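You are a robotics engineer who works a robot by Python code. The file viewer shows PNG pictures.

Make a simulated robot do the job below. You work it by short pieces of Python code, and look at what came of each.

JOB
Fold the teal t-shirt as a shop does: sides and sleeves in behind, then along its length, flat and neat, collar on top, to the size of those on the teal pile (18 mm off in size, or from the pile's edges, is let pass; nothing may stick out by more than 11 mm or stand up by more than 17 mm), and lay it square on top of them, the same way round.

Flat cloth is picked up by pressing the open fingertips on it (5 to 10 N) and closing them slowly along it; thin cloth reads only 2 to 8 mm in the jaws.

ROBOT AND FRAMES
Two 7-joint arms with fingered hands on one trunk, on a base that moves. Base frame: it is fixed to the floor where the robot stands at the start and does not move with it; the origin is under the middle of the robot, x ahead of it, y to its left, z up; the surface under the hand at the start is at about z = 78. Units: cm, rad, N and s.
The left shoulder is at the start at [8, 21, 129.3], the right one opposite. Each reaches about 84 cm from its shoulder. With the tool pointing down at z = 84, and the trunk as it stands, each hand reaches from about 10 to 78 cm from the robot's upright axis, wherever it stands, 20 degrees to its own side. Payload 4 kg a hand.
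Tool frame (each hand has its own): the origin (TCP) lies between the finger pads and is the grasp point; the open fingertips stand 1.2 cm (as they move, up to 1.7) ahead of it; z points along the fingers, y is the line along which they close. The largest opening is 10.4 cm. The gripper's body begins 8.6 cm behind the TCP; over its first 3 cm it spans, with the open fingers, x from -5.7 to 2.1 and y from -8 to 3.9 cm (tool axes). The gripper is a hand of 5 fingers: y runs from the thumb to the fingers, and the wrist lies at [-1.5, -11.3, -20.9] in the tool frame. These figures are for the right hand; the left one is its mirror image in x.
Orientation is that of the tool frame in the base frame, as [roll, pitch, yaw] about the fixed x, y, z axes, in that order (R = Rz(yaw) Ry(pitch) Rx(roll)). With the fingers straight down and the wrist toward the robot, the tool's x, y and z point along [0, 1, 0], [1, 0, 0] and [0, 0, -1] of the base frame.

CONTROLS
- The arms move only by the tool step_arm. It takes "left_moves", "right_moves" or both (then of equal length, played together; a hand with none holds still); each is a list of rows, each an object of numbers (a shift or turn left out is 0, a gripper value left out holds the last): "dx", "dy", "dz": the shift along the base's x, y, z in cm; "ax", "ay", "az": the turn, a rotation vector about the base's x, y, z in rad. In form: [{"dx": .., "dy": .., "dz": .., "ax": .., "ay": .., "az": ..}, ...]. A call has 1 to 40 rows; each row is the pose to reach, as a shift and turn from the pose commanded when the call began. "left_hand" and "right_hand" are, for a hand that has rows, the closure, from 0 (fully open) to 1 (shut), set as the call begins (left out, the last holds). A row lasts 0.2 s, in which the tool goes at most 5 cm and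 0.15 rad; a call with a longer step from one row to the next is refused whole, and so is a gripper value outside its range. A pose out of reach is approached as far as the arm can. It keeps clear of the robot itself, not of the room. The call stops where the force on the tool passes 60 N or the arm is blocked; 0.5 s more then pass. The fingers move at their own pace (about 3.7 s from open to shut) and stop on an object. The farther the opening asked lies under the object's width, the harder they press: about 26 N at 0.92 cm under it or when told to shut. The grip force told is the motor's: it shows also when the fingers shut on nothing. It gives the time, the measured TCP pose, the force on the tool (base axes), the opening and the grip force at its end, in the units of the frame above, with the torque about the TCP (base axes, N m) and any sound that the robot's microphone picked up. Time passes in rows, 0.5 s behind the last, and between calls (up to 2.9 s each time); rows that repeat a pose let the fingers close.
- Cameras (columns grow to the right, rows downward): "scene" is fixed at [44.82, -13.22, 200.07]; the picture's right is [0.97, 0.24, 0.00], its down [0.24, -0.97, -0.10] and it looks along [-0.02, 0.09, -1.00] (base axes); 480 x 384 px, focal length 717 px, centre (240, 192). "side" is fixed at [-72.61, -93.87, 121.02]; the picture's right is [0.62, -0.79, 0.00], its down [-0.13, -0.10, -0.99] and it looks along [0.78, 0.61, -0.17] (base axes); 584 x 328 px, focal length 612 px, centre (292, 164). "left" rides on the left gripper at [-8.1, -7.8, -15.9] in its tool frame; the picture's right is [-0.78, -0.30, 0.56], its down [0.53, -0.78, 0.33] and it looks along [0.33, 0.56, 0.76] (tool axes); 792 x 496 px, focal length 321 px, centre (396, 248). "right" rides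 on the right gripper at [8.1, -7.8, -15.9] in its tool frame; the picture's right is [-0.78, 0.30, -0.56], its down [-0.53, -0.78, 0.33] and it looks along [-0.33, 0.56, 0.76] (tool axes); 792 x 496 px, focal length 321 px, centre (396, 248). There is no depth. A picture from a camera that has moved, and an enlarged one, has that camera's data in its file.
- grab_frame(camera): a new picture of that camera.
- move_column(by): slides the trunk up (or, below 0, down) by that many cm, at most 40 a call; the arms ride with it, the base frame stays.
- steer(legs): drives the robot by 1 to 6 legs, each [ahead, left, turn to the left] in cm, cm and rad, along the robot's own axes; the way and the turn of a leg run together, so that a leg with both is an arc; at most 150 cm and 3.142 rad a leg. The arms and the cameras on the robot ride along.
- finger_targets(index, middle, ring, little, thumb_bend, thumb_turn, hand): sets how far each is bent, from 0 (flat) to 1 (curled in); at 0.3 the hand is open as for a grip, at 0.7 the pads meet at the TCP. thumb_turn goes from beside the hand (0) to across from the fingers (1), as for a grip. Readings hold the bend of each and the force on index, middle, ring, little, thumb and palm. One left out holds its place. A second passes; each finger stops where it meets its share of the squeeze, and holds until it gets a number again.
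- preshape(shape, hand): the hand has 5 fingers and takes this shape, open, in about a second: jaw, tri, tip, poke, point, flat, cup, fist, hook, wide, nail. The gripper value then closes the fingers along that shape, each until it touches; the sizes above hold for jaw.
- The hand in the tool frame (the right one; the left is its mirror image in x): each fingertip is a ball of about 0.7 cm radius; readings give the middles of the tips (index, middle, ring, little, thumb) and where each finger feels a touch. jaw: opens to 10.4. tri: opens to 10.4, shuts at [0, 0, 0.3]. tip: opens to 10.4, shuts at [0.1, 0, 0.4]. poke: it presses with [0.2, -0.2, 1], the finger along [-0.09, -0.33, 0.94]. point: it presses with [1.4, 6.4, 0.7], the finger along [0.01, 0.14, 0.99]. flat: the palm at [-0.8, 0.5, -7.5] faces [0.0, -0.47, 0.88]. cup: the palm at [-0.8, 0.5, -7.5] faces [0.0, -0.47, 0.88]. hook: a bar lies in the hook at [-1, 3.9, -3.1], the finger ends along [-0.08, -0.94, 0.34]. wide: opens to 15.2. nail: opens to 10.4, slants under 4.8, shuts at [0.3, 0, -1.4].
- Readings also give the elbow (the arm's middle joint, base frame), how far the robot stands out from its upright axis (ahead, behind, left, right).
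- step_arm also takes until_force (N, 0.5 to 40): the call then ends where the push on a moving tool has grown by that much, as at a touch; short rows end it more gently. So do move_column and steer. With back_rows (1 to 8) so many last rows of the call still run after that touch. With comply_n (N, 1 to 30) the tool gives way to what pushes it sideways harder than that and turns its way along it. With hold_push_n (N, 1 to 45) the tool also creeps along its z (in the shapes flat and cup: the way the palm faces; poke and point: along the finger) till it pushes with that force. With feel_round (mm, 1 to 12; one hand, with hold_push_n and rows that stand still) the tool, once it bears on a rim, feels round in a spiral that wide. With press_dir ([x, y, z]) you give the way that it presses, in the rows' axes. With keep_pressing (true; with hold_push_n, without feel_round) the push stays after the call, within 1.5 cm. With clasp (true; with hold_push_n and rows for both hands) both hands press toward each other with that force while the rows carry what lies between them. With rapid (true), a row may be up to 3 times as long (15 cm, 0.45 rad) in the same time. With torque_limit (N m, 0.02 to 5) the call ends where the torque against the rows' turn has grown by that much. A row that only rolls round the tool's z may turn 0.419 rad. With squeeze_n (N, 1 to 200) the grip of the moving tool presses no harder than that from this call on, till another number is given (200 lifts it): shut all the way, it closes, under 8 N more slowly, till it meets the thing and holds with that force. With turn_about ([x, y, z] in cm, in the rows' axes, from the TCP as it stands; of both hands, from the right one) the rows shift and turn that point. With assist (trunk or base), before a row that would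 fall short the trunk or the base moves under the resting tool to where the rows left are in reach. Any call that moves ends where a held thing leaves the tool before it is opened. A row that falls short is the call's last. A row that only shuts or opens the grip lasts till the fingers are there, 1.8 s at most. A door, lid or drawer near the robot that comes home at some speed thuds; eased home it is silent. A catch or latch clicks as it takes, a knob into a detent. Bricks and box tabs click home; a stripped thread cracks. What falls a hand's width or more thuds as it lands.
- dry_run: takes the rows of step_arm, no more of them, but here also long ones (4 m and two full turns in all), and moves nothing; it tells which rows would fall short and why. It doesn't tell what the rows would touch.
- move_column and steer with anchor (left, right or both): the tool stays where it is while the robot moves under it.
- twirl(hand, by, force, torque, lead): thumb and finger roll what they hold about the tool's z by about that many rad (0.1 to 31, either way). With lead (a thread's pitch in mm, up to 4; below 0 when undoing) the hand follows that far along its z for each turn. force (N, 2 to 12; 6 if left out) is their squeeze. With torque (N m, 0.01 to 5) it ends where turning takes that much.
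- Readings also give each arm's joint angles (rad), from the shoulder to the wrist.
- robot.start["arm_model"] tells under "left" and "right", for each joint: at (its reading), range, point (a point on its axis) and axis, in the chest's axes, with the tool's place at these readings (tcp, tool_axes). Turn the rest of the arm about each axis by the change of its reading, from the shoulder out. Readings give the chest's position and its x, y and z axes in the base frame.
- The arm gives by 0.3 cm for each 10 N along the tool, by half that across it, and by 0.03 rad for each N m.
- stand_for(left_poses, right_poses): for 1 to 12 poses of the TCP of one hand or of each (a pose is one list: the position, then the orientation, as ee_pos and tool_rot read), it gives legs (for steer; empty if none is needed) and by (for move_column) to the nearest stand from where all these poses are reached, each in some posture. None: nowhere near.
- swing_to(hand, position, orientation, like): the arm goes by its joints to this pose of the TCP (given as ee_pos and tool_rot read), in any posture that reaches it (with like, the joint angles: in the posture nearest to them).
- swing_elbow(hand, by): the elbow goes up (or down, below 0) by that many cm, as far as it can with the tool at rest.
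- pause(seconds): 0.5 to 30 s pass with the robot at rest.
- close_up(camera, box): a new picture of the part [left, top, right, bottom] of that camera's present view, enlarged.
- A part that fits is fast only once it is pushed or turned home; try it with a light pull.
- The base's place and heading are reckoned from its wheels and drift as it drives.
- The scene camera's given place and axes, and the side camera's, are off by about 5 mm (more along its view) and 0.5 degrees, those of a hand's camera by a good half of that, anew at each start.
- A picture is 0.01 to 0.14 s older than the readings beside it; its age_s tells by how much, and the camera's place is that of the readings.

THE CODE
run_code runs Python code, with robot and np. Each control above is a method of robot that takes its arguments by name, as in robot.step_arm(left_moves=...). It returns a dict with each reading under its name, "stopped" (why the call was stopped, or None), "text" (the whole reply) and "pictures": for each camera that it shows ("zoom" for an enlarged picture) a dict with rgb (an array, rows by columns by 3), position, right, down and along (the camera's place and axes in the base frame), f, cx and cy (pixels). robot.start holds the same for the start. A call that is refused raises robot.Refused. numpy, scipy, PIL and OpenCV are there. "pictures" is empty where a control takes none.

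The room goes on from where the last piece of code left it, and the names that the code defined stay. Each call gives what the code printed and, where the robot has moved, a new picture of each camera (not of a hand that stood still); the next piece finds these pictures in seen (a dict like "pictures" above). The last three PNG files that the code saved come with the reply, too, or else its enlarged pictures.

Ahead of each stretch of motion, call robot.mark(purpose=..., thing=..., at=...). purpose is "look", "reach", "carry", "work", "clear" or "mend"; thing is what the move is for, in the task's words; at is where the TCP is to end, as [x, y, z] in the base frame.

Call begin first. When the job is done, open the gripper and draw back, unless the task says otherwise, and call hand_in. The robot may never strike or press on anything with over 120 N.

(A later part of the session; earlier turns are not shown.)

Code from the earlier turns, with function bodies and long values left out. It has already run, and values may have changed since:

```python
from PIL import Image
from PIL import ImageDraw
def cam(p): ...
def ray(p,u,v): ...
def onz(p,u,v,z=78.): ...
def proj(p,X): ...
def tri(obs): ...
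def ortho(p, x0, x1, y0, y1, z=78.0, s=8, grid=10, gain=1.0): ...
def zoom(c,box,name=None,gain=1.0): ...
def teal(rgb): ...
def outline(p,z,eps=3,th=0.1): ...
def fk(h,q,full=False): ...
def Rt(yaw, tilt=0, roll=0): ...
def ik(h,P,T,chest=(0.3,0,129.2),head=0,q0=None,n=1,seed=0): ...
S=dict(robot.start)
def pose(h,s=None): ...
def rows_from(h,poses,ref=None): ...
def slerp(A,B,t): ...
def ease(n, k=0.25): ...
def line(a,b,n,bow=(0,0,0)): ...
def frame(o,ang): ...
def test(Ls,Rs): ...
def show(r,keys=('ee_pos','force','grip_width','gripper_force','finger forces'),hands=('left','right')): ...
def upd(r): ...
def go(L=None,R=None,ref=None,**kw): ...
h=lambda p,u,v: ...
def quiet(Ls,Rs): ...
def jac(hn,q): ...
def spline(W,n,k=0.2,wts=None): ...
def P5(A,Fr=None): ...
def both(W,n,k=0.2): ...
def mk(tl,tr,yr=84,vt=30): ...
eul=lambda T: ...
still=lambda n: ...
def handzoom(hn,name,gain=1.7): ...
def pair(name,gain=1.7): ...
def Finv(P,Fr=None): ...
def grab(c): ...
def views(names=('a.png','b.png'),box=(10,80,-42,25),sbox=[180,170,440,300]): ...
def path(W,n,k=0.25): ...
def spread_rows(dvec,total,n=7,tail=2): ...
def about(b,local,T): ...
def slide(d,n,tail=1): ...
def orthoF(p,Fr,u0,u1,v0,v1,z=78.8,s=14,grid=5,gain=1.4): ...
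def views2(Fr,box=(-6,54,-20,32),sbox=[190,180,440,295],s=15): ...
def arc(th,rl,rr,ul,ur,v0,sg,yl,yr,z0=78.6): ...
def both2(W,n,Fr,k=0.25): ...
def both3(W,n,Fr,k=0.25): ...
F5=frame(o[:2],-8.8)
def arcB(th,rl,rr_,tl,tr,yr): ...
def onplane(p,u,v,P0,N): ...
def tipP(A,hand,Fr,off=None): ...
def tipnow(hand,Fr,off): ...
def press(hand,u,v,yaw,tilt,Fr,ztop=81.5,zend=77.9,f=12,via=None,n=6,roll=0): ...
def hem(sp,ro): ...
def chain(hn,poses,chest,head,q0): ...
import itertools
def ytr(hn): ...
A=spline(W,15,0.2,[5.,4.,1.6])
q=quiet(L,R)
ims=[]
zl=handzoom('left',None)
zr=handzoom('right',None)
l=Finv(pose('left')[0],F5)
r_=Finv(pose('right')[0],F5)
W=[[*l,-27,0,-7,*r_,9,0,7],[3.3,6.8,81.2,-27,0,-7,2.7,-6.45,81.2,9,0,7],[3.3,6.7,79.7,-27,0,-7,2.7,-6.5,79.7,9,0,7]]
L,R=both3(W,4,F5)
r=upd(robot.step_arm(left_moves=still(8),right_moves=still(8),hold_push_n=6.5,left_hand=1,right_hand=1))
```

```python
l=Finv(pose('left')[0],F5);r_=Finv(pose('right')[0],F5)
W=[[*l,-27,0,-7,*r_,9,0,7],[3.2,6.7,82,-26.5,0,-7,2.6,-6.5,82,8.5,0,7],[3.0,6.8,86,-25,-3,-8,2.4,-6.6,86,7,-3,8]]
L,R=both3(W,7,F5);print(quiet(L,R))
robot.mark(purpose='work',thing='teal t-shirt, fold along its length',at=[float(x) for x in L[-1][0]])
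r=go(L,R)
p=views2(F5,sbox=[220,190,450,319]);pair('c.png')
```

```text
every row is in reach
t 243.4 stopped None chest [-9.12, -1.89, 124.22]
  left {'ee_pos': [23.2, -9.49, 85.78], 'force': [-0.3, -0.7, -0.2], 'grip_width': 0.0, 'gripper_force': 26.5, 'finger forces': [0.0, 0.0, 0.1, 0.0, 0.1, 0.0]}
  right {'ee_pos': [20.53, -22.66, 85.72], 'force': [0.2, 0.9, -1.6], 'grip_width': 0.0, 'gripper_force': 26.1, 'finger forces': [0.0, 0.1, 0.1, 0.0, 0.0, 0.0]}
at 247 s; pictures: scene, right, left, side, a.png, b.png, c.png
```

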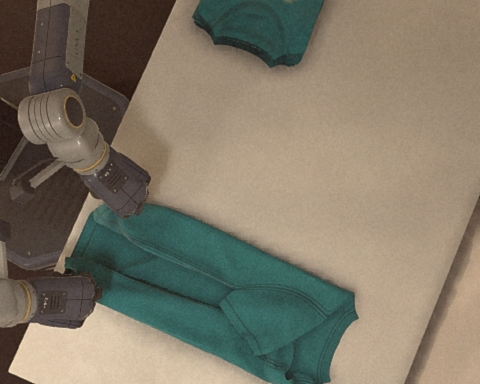

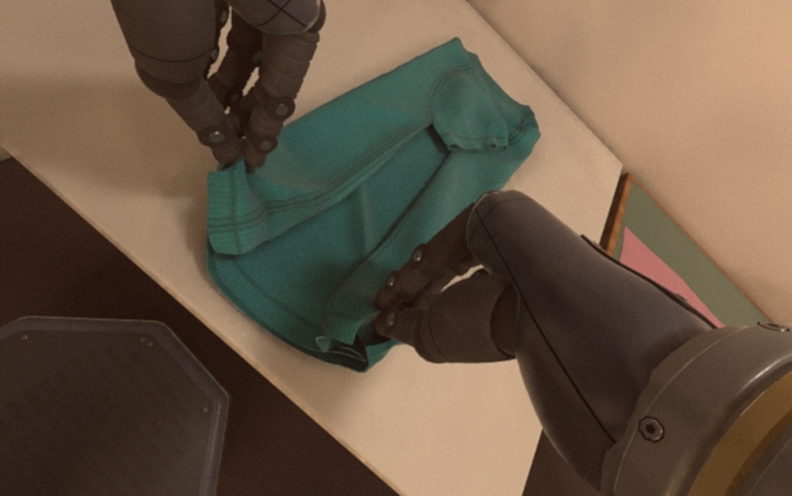

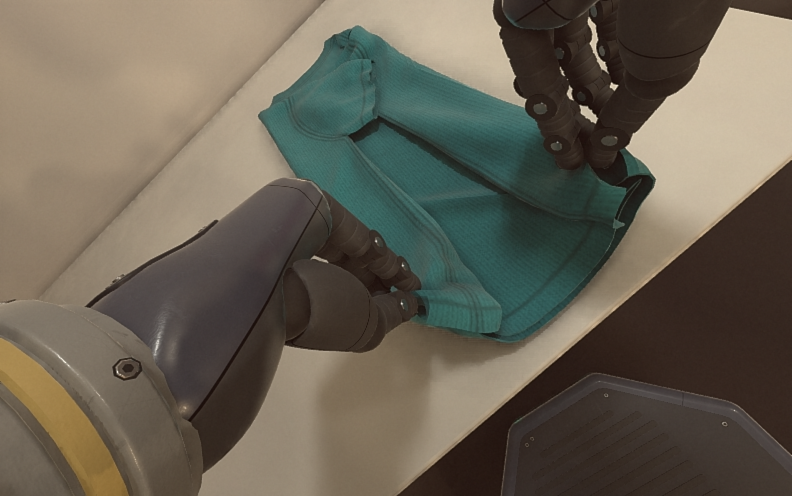

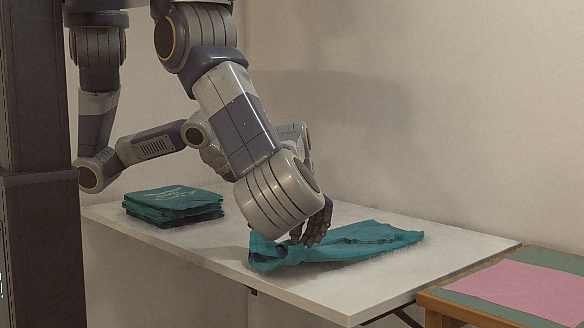

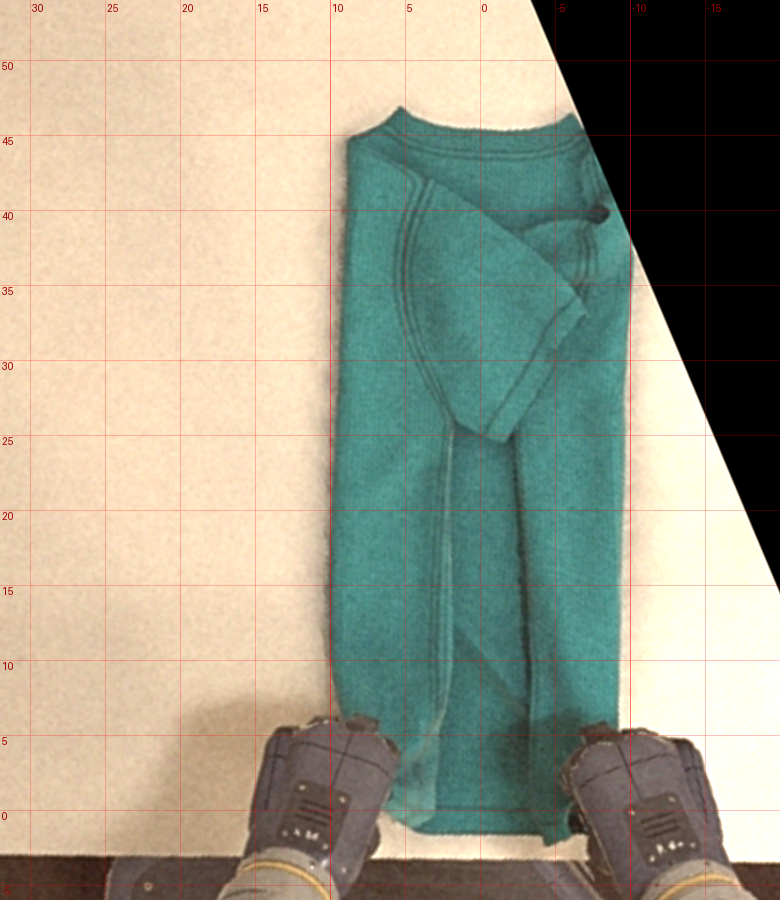

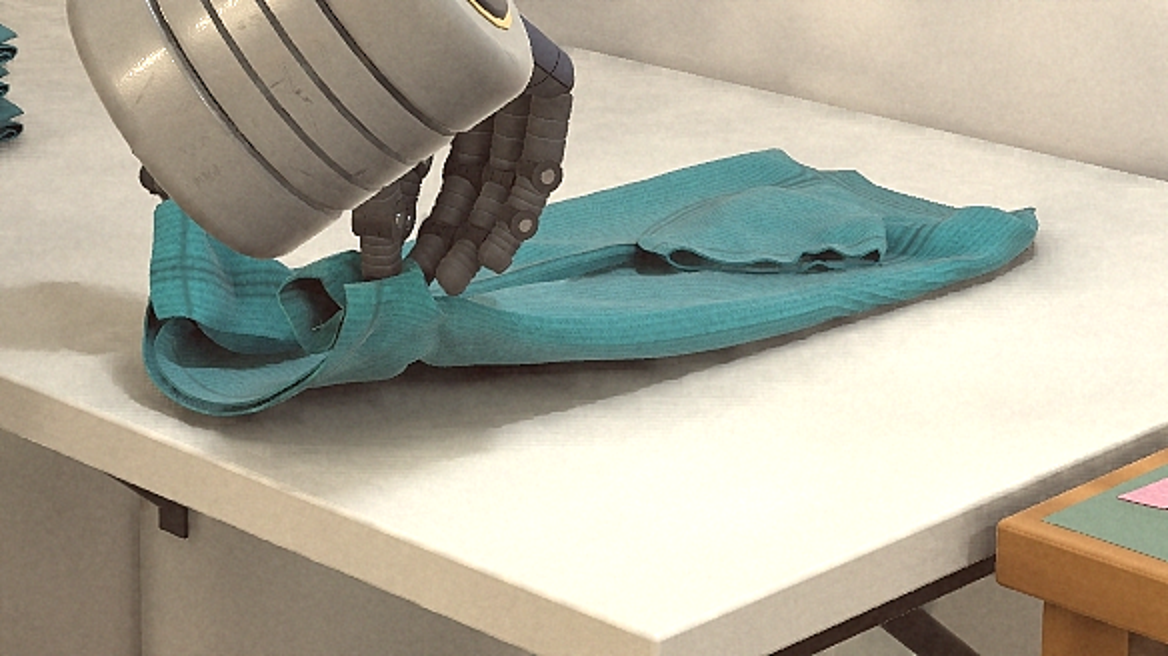

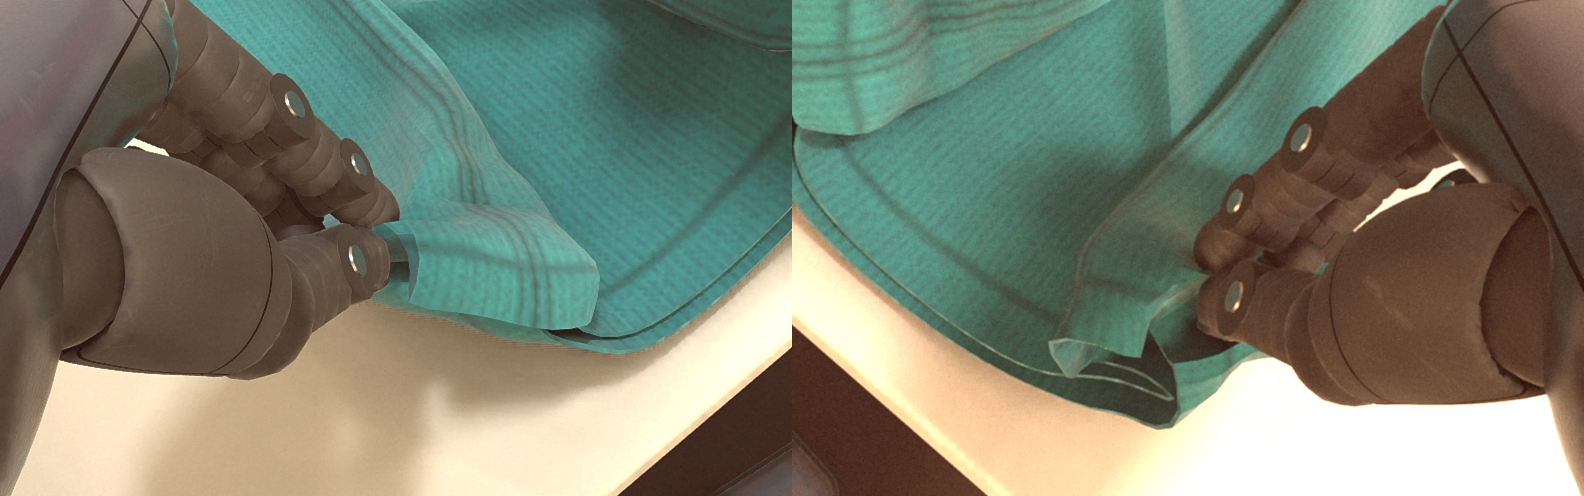

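```python
qL=S['left_joint angles'];qR=S['right_joint angles'];print(qL,qR,S['robot x, y, heading'],S['stands out'])
def Wsym(rows,vl=6.3,vr=-7.3,ro=15,yaw=-8.8):
    return np.array([[u,vl,z,yaw,t,-ro,u,vr,z,yaw,t,ro] for u,z,t in rows])
Wf=Wsym([(-12,84,15),(-10,79,48),(-5.5,79,48),(-7,90,30),(-12,99,10),(0,101,-5),(12,94,-20),(20,83,-28)])
for dx,dy,hd,cz in itertools.product((-22,-27,-32),(0,-6),(-0.267,),(124,116,108)):
    s=''
    for hn,A_,q0 in (('left',Wf[:,:6],qL),('right',Wf[:,6:],qR)):
        o=chain(hn,P5(A_,F5),(dx,dy,cz),hd,q0)
        s+=' %s '%hn[0]+' '.join(('%.2f'%m if e<0.3 else 'X%.1f'%e) for e,m,q in o)
        pts=fk(hn,o[2][2],True)[2];s+=' elb %s'%np.round(pts[3]+[0,0,cz])
    print(dx,dy,hd,cz,s)
```

```text
[1.229, 0.335, -2.154, 2.07, -0.082, -1.384, 0.901] [1.522, 0.799, -2.166, 2.142, 0.461, -1.025, 0.555] [-10.04, -1.66, -0.267] [40.0, 27.0, 39.0, 51.0]
-22 0 -0.267 124  l 0.13 0.05 0.05 0.17 0.20 0.55 0.74 0.40 elb [19. 32. 98.] r X3.0 X9.8 X5.8 X1.7 X1.0 0.54 0.76 0.05 elb [  4. -39. 100.]
-22 0 -0.267 116  l 0.29 0.05 0.05 0.33 0.05 0.46 0.58 0.60 elb [20. 34. 92.] r 0.05 X8.7 X5.2 0.12 X2.7 0.56 0.66 0.36 elb [  3. -43.  96.]
-22 0 -0.267 108  l 0.18 0.05 0.11 0.18 0.15 0.42 0.46 0.55 elb [19. 35. 84.] r X1.9 X6.5 X3.2 X1.6 X0.4 0.50 0.53 0.46 elb [  4. -46.  92.]
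-22 -6 -0.267 124  l X2.2 X5.1 X4.5 X1.4 X0.8 0.41 0.74 0.62 elb [ 24.  29. 100.] r X3.1 X8.9 X6.2 X1.8 X1.2 0.52 0.76 0.18 elb [ 18. -36. 100.]
-22 -6 -0.267 116  l 0.05 X5.4 X4.1 0.09 X2.6 0.43 0.56 0.63 elb [27. 32. 96.] r X0.3 X8.3 X5.6 0.13 X2.9 0.54 0.66 0.45 elb [ 20. -40.  97.]
-22 -6 -0.267 108  l X1.1 X4.2 X2.3 X1.3 X0.8 X7.0 X14.0 X18.7 elb [29. 34. 91.] r X2.1 X6.1 X3.4 X1.8 X0.5 0.45 0.53 0.54 elb [ 21. -43.  92.]
-27 0 -0.267 124  l 0.23 0.05 0.14 0.28 0.25 0.41 0.68 X1.8 elb [17. 33. 98.] r 0.07 X5.5 X1.4 0.15 0.16 0.73 0.76 X3.9 elb [  7. -39. 100.]
-27 0 -0.267 116  l 0.38 0.05 0.13 0.38 0.17 0.58 0.59 X0.3 elb [18. 36. 92.] r 0.25 X5.0 X1.0 0.29 0.10 0.67 0.65 X2.5 elb [  8. -43.  96.]
-27 0 -0.267 108  l 0.23 0.09 0.22 0.24 0.26 0.46 0.47 0.16 elb [18. 37. 85.] r 0.12 X2.9 0.08 0.14 0.18 0.51 0.53 X1.8 elb [ 13. -47.  94.]
-27 -6 -0.267 124  l X0.7 X5.0 X3.0 0.07 0.09 0.57 0.75 0.05 elb [ 19.  35. 100.] r 0.08 X5.5 X1.5 0.16 0.16 0.71 0.76 X3.4 elb [ 15. -38. 100.]
-27 -6 -0.267 116  l 0.18 X4.6 X2.6 0.24 X0.5 0.58 0.65 0.36 elb [22. 38. 96.] r 0.27 X4.9 X1.1 0.29 0.10 0.64 0.65 X1.9 elb [ 17. -41.  96.]
-27 -6 -0.267 108  l 0.07 X2.7 X0.7 0.08 0.11 0.42 0.44 0.46 elb [23. 41. 91.] r 0.12 X2.7 0.09 0.14 0.17 0.48 0.53 X1.3 elb [ 17. -43.  90.]
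-32 0 -0.267 124  l 0.36 0.12 0.29 0.44 0.35 0.42 0.74 X5.4 elb [15. 33. 98.] r 0.28 X1.0 0.18 0.37 0.32 0.80 0.54 X7.8 elb [ 14. -40. 101.]
-32 0 -0.267 116  l 0.46 0.12 0.27 0.46 0.19 0.60 0.66 X4.0 elb [16. 36. 91.] r 0.42 X0.6 0.20 0.43 0.28 0.69 0.59 X6.4 elb [ 13. -43.  96.]
-32 0 -0.267 108  l 0.31 0.59 0.68 0.17 X1.8 X2.3 0.05 X3.3 elb [-1. 23. 79.] r 0.28 0.10 0.29 0.31 0.33 0.53 0.52 X5.7 elb [ 13. -44.  90.]
-32 -6 -0.267 124  l 0.16 X3.2 0.06 0.23 0.21 0.72 0.76 X3.9 elb [ 15.  38. 100.] r 0.30 X0.8 0.22 0.39 0.32 0.77 0.60 X7.3 elb [ 15. -36.  99.]
-32 -6 -0.267 116  l 0.33 X2.8 0.07 0.34 0.15 0.62 0.65 X2.4 elb [15. 41. 95.] r 0.42 X0.4 0.22 0.43 0.27 0.66 0.64 X5.8 elb [ 16. -40.  94.]
-32 -6 -0.267 108  l 0.17 X0.9 0.16 0.19 0.22 0.47 0.53 X1.7 elb [16. 43. 89.] r 0.27 0.12 0.31 0.30 0.33 0.51 0.53 X5.2 elb [ 16. -41.  87.]
at 247 s; pictures: none, as the robot has not moved
```

```python
Wf=Wsym([(-9,83,15),(-8,78,40),(-5.3,79,40),(-7,90,28),(-12,99,10),(0,101,0),(11,94,-10),(18.5,83,-18)],ro=15)
for dx,dy,hd,cz in itertools.product((-28,-31,-34),(0,3),(-0.267,-0.15),(124,116)):
    s=''
    for hn,A_,q0 in (('left',Wf[:,:6],qL),('right',Wf[:,6:],qR)):
        o=chain(hn,P5(A_,F5),(dx,dy,cz),hd,q0)
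        s+=' %s '%hn[0]+' '.join(('%.2f'%m if e<0.3 else 'X%.1f'%e) for e,m,q in o)
        if (dx,dy,cz)==(-31,0,124): s+=str(np.round(o[1][2],2))
    print(dx,dy,hd,cz,s)
```

```text
-28 0 -0.267 124  l 0.33 0.10 0.18 0.34 0.27 0.32 0.69 0.36 r 0.22 X2.0 0.05 0.22 0.19 0.70 0.86 X0.7
-28 0 -0.267 116  l 0.47 0.13 0.22 0.38 0.20 0.58 0.68 0.58 r 0.39 X1.2 0.10 0.32 0.14 0.71 0.76 0.29
-28 0 -0.15 124  l 0.46 0.22 0.31 0.46 0.35 0.45 0.73 X0.6 r 0.10 X4.2 X1.8 0.10 0.11 0.61 0.85 0.34
-28 0 -0.15 116  l 0.54 0.23 0.33 0.46 0.20 0.50 0.69 0.29 r 0.26 X3.2 X0.8 0.25 0.05 0.62 0.76 0.56
-28 3 -0.267 124  l 0.46 0.24 0.33 0.47 0.36 0.50 0.79 0.17 r 0.23 X1.2 0.06 0.24 0.22 0.73 0.86 X1.1
-28 3 -0.267 116  l 0.55 0.25 0.35 0.46 0.23 0.56 0.70 0.45 r 0.39 X0.4 0.12 0.34 0.17 0.73 0.76 0.20
-28 3 -0.15 124  l 0.63 0.38 0.50 0.63 0.42 0.52 0.80 X1.7 r 0.12 X3.2 X0.8 0.12 0.15 0.64 0.85 0.26
-28 3 -0.15 116  l 0.62 0.92 0.93 0.54 0.24 0.54 0.71 0.05 r 0.27 X2.3 0.05 0.28 0.09 0.64 0.76 0.51
-31 0 -0.267 124  l 0.43 0.18 0.28 0.43 0.33 0.44 0.80 X0.7[ 0.92  0.51 -2.39  1.43 -1.15 -1.18  2.23] r 0.35 0.07 0.19 0.36 0.29 0.82 0.87 X3.0[ 1.25  0.73 -2.5   1.47 -1.46 -0.78  2.5 ]
-31 0 -0.267 116  l 0.53 0.20 0.30 0.43 0.28 0.60 0.73 0.27 r 0.50 0.10 0.23 0.40 0.24 0.73 0.76 X1.4
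-31 0 -0.15 124  l 0.58 0.31 0.44 0.58 0.41 0.39 0.76 X2.8[ 0.83  0.44 -2.25  1.37 -1.21 -1.05  2.18] r 0.23 X1.6 0.06 0.23 0.21 0.72 0.86 X1.0[ 1.66  0.64 -2.52  1.49 -1.7  -0.57  2.54]
-31 0 -0.15 116  l 0.60 0.32 0.44 0.51 0.21 0.52 0.70 X1.2 r 0.39 X0.8 0.11 0.33 0.15 0.72 0.76 0.21
-31 3 -0.267 124  l 0.57 0.32 0.43 0.58 0.41 0.46 0.80 X1.7 r 0.36 0.08 0.21 0.27 X2.0 0.83 0.87 X3.4
-31 3 -0.267 116  l 0.60 0.33 0.44 0.51 0.25 0.58 0.71 0.05 r 0.52 0.12 0.25 0.42 0.27 0.74 0.76 X1.8
-31 3 -0.15 124  l 0.82 0.49 0.66 0.77 0.43 0.42 0.72 X3.8 r 0.23 X0.7 0.07 0.24 0.23 0.75 0.86 X1.5
-31 3 -0.15 116  l 0.68 0.94 0.97 0.59 0.30 0.62 0.72 X2.2 r 0.39 0.05 0.12 0.36 0.18 0.73 0.76 0.10
-34 0 -0.267 124  l 0.55 0.28 0.40 0.55 0.39 0.49 0.84 X2.9 r 0.51 0.21 0.35 0.50 0.39 0.84 0.77 X5.3
-34 0 -0.267 116  l 0.59 0.29 0.41 0.50 0.35 0.65 0.70 X1.3 r 0.59 0.24 0.38 0.50 0.35 0.74 0.77 X3.8
-34 0 -0.15 124  l 0.79 0.44 0.62 0.76 0.46 0.54 0.78 X5.0 r 0.36 0.07 0.20 0.36 0.30 0.82 0.87 X3.3
-34 0 -0.15 116  l 0.61 0.67 0.96 0.58 0.34 0.65 0.72 X3.4 r 0.52 0.11 0.24 0.42 0.26 0.73 0.76 X1.8
-34 3 -0.267 124  l 0.74 0.43 0.59 0.72 0.47 0.48 0.82 X3.9 r 0.52 0.23 0.38 0.22 X2.4 0.69 0.73 X5.7
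-34 3 -0.267 116  l 0.62 0.64 0.95 0.24 0.18 0.05 0.05 X2.3 r 0.59 0.25 0.41 0.52 0.37 0.75 0.77 X4.2
-34 3 -0.15 124  l 0.94 0.91 0.97 0.83 0.52 0.52 0.67 X6.0 r 0.36 0.08 0.20 0.36 0.33 0.83 0.87 X3.8
-34 3 -0.15 116  l 0.55 0.62 0.72 0.56 0.19 X6.1 X14.9 X22.1 r 0.50 0.12 0.25 0.44 0.28 0.74 0.76 X2.2
at 247 s; pictures: none, as the robot has not moved
```

```python
robot.mark(purpose='mend',thing='teal t-shirt, draw the hem over the table edge',at=[float(x) for x in F5(-3,6.7,81.5)])
r=upd(robot.steer(legs=[[-5.45,-0.62,0]]));show(r);print(S['robot x, y, heading'])
l=Finv(pose('left')[0],F5);r_=Finv(pose('right')[0],F5);print(l,r_)
W=[[*l,*ytr('left'),*r_,*ytr('right')],[l[0]-0.3,6.7,81.3,-27,0,-7,r_[0]-0.3,-6.5,81.3,9,0,7]]
L,R=both3(W,6,F5);q=quiet(L,R);print(q)
if 'short' not in q: r=go(L,R)
p=views2(F5,box=(-12,48,-20,32),sbox=[200,190,430,319]);pair('c.png')
```

```text
t 249.0 stopped None chest [-14.45, -1.03, 124.22]
  left {'ee_pos': [17.95, -8.66, 85.71], 'force': [-1.2, -1.1, -0.3], 'grip_width': 0.0, 'gripper_force': 25.3, 'finger forces': [0.1, 0.0, 0.1, 0.0, 0.0, 0.1]}
  right {'ee_pos': [15.24, -21.94, 85.73], 'force': [1.8, 1.6, -0.2], 'grip_width': 0.0, 'gripper_force': 25.8, 'finger forces': [0.1, 0.0, 0.1, 0.0, 0.0, 0.1]}
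[-14.31, -1.07, -0.265]
[-2.32  6.76 85.71] [-2.97 -6.78 85.73]
every row is in reach
t 251.3 stopped None chest [-14.36, -1.04, 124.18]
  left {'ee_pos': [17.66, -8.63, 81.26], 'force': [-1.2, -1.0, 0.6], 'grip_width': 0.0, 'gripper_force': 26.3, 'finger forces': [0.0, 0.0, 0.0, 0.1, 0.0, 0.0]}
  right {'ee_pos': [14.98, -21.67, 81.3], 'force': [0.2, -1.0, 0.0], 'grip_width': 0.0, 'gripper_force': 26.1, 'finger forces': [0.0, 0.1, 0.1, 0.0, 0.1, 0.0]}
at 251 s; pictures: scene, right, left, side, a.png, b.png, c.png
```

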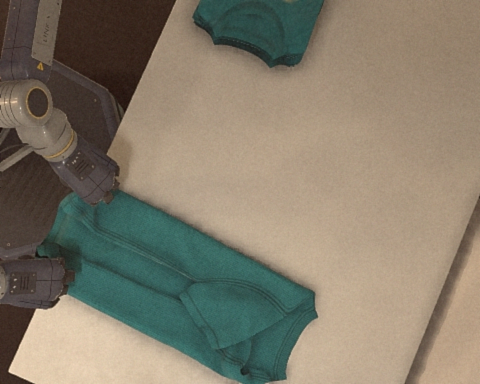

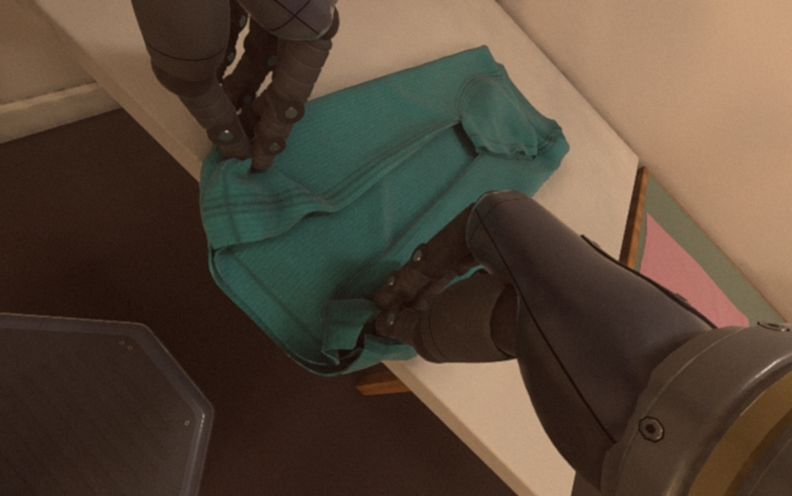

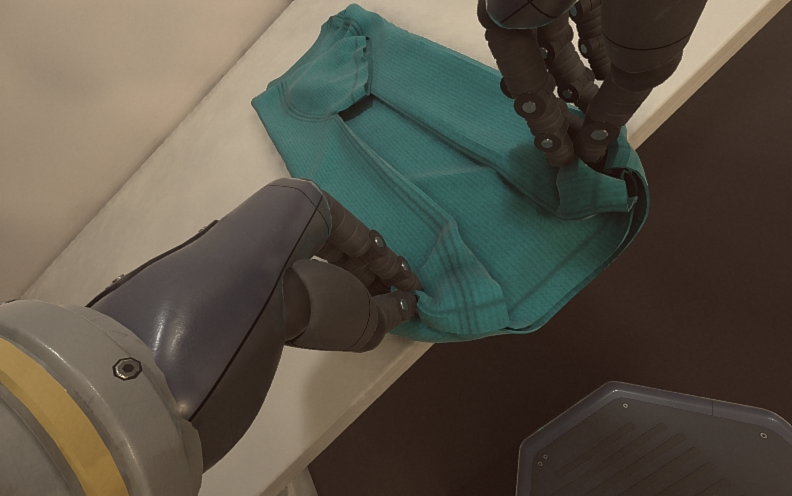

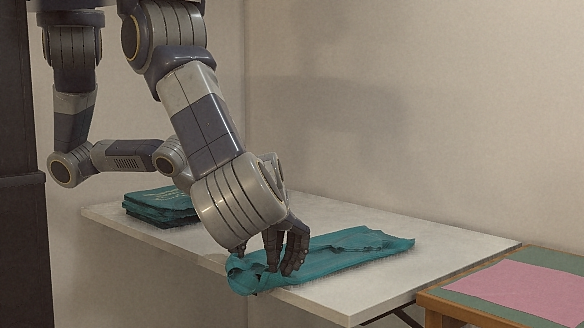

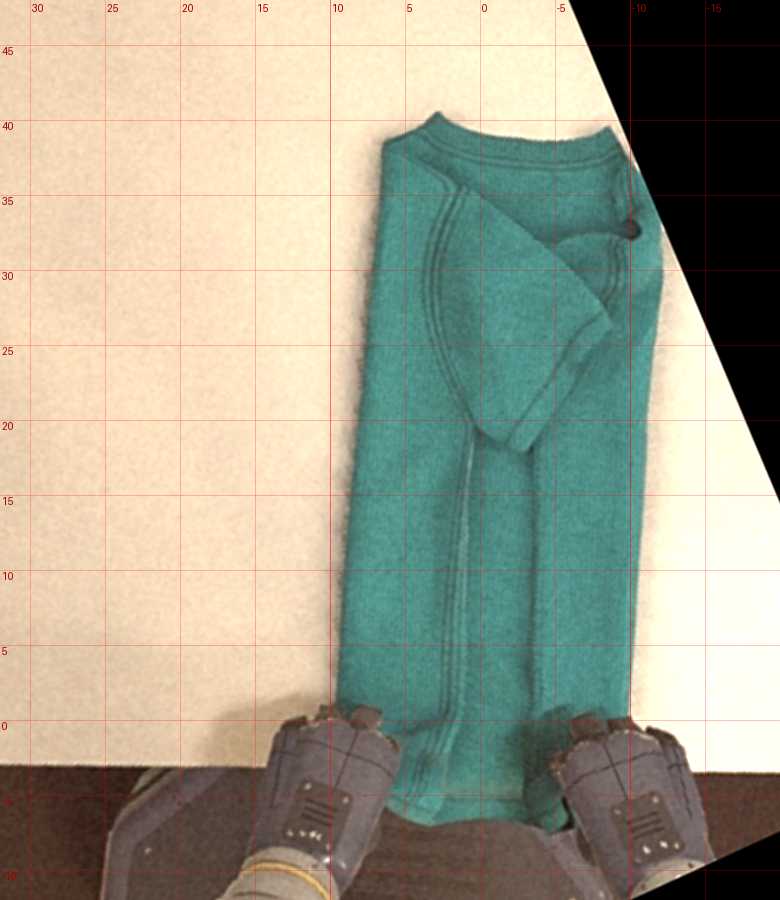

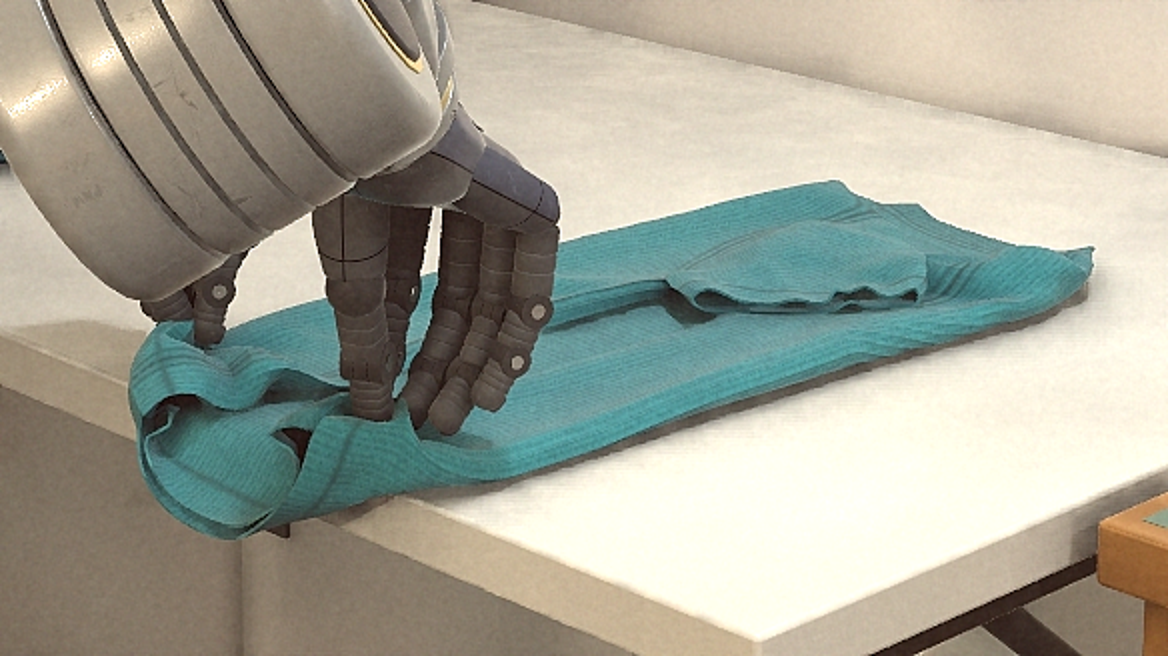

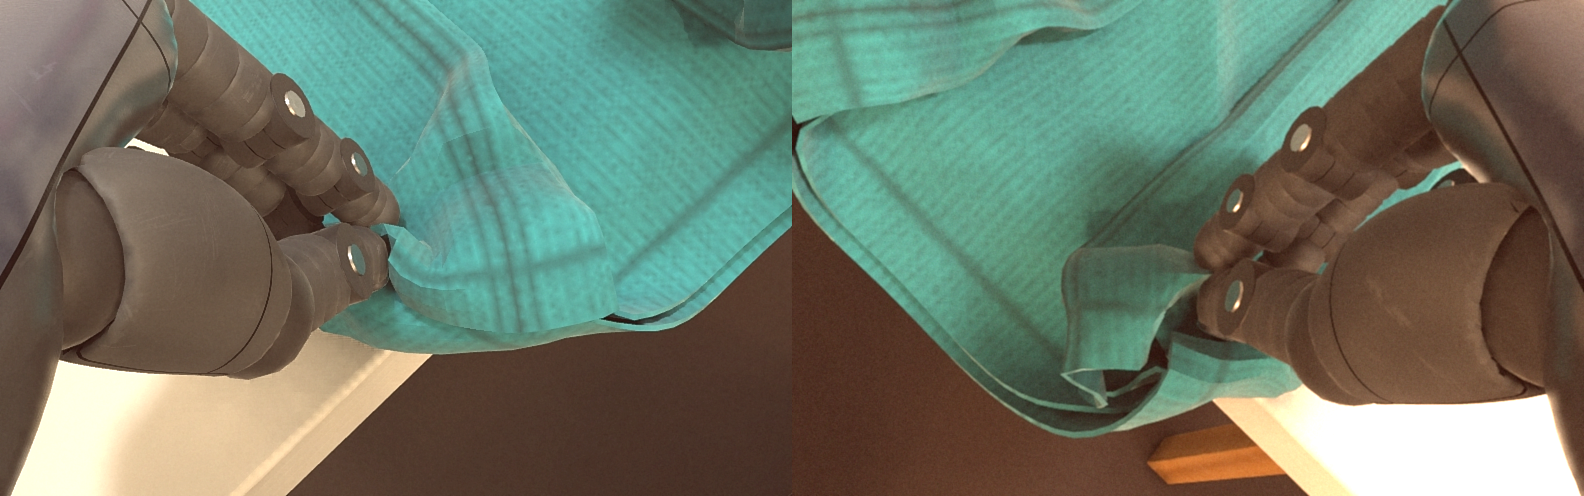

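```python
l=Finv(pose('left')[0],F5);r_=Finv(pose('right')[0],F5)
W=np.array([[*l,-27,0,-7,*r_,9,0,7],[l[0],7.1,82.3,-26,1,-8,r_[0],-6.9,82.3,8,1,8],[l[0]-0.5,7.8,86,-20,6,-12,r_[0]-0.5,-7.6,86,2,6,12]])
A=np.vstack([W[:1],W[:1],spline(W,7,0.25)]);L=P5(A[:,:6],F5);R=P5(A[:,6:],F5);q=quiet(L,R);print(q)
robot.mark(purpose='mend',thing='teal t-shirt, let the flaps go',at=[float(x) for x in L[-1][0]])
if 'short' not in q: r=go(L,R,left_hand=0.55,right_hand=0.55)
p=views2(F5,box=(-12,48,-20,32),sbox=[200,190,430,319]);pair('c.png')
```

```text
every row is in reach
t 253.8 stopped None chest [-14.36, -1.04, 124.18]
  left {'ee_pos': [17.33, -7.53, 86.04], 'force': [-2.1, -1.3, 0.2], 'grip_width': 4.65, 'gripper_force': 0.2, 'finger forces': [0.0, 0.0, 0.0, 0.1, 0.0, 0.0]}
  right {'ee_pos': [14.41, -22.6, 86.04], 'force': [1.8, -0.3, 0.0], 'grip_width': 4.76, 'gripper_force': 0.1, 'finger forces': [0.0, 0.0, 0.0, 0.0, 0.0, 0.0]}
at 254 s; pictures: scene, right, left, side, a.png, b.png, c.png
```

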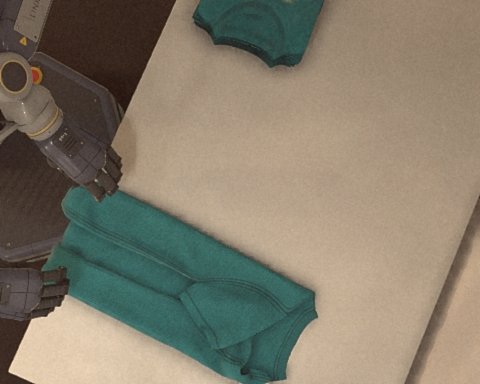

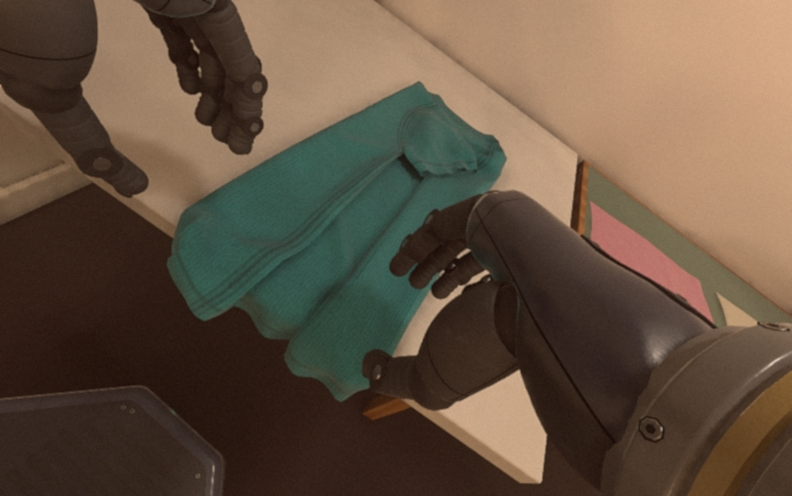

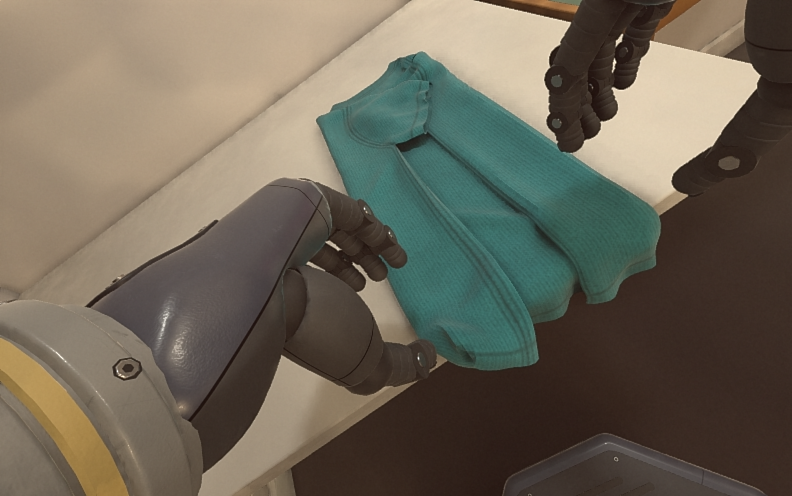

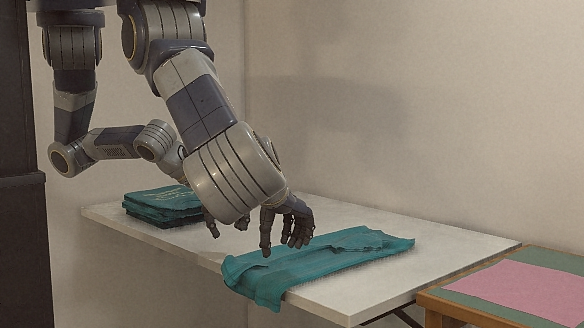

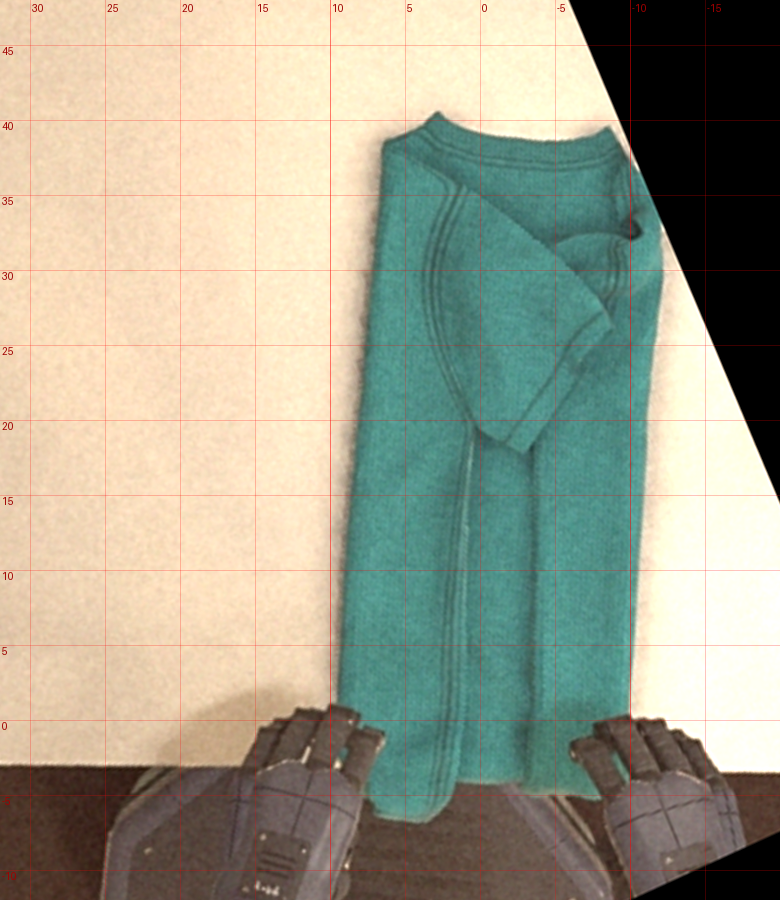

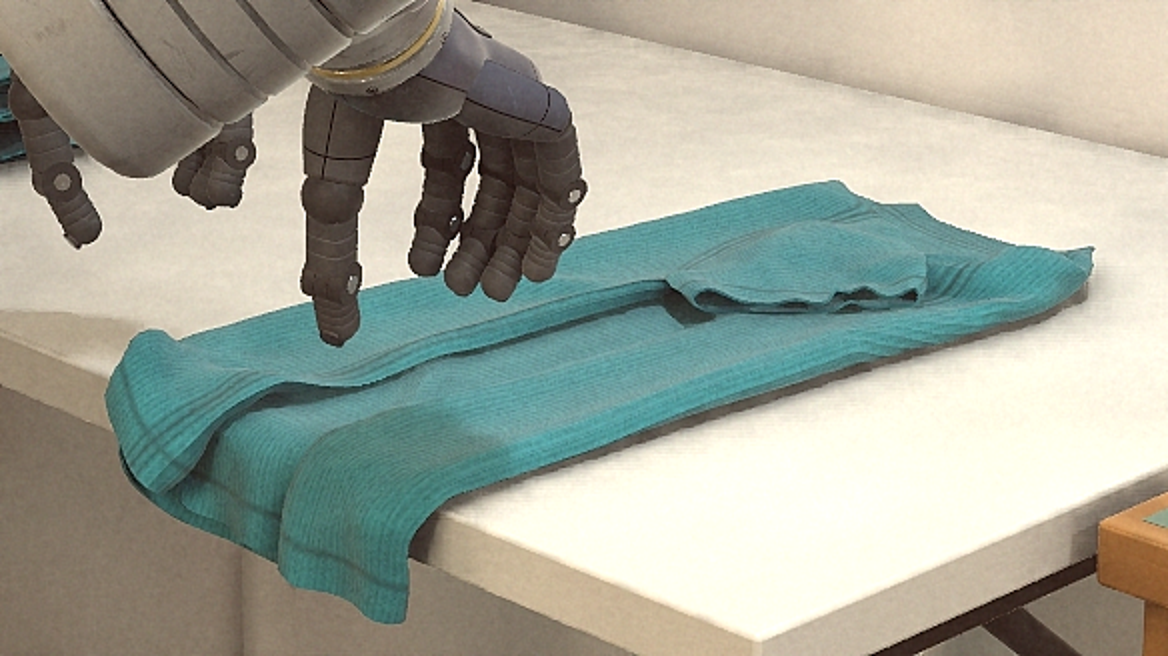

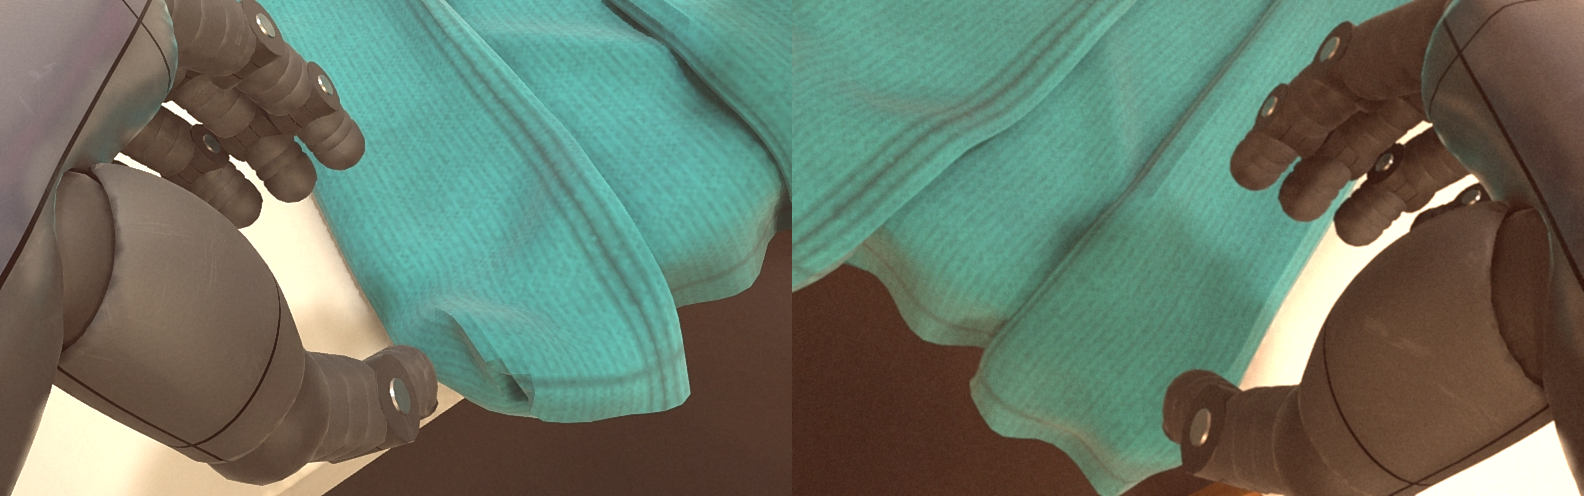

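```python
l=Finv(pose('left')[0],F5);r_=Finv(pose('right')[0],F5)
W=np.array([[*l,*ytr('left'),*r_,*ytr('right')],[3.2,5.9,83.5,-27,0,-7,2.8,-6.9,83.5,9,0,7],[4,5.7,81.2,-27,0,-7,3.6,-7.0,81.2,9,0,7],[4,5.7,79.55,-27,0,-7,3.6,-7.0,79.55,9,0,7]])
L,R=both3(W,9,F5)
W2=np.array([W[-1],W[-1]+[1.8,-0.1,0,0,0,0,1.8,-0.1,0,0,0,0]]);L2,R2=both3(W2,5,F5)
q=quiet(L+L2,R+R2);print(q)
robot.mark(purpose='mend',thing='teal t-shirt, shorten the overhang',at=[float(x) for x in L2[-1][0]])
if 'short' not in q: r=go(L+L[-1:]+L2,R+R[-1:]+R2)
p=views2(F5,box=(-12,48,-20,32),sbox=[200,190,430,319]);pair('c.png')
```

```text
every row is in reach
t 257.4 stopped None chest [-14.37, -1.04, 124.19]
  left {'ee_pos': [25.77, -11.06, 79.64], 'force': [-3.2, -1.2, 1.7], 'grip_width': 4.67, 'gripper_force': 0.0, 'finger forces': [0.0, 0.0, 0.1, 0.1, 0.1, 0.1]}
  right {'ee_pos': [23.39, -23.54, 79.62], 'force': [-0.6, 1.0, 2.7], 'grip_width': 4.71, 'gripper_force': 0.1, 'finger forces': [0.0, 0.0, 0.0, 0.1, 0.0, 0.0]}
at 257 s; pictures: scene, right, left, side, a.png, b.png, c.png
```

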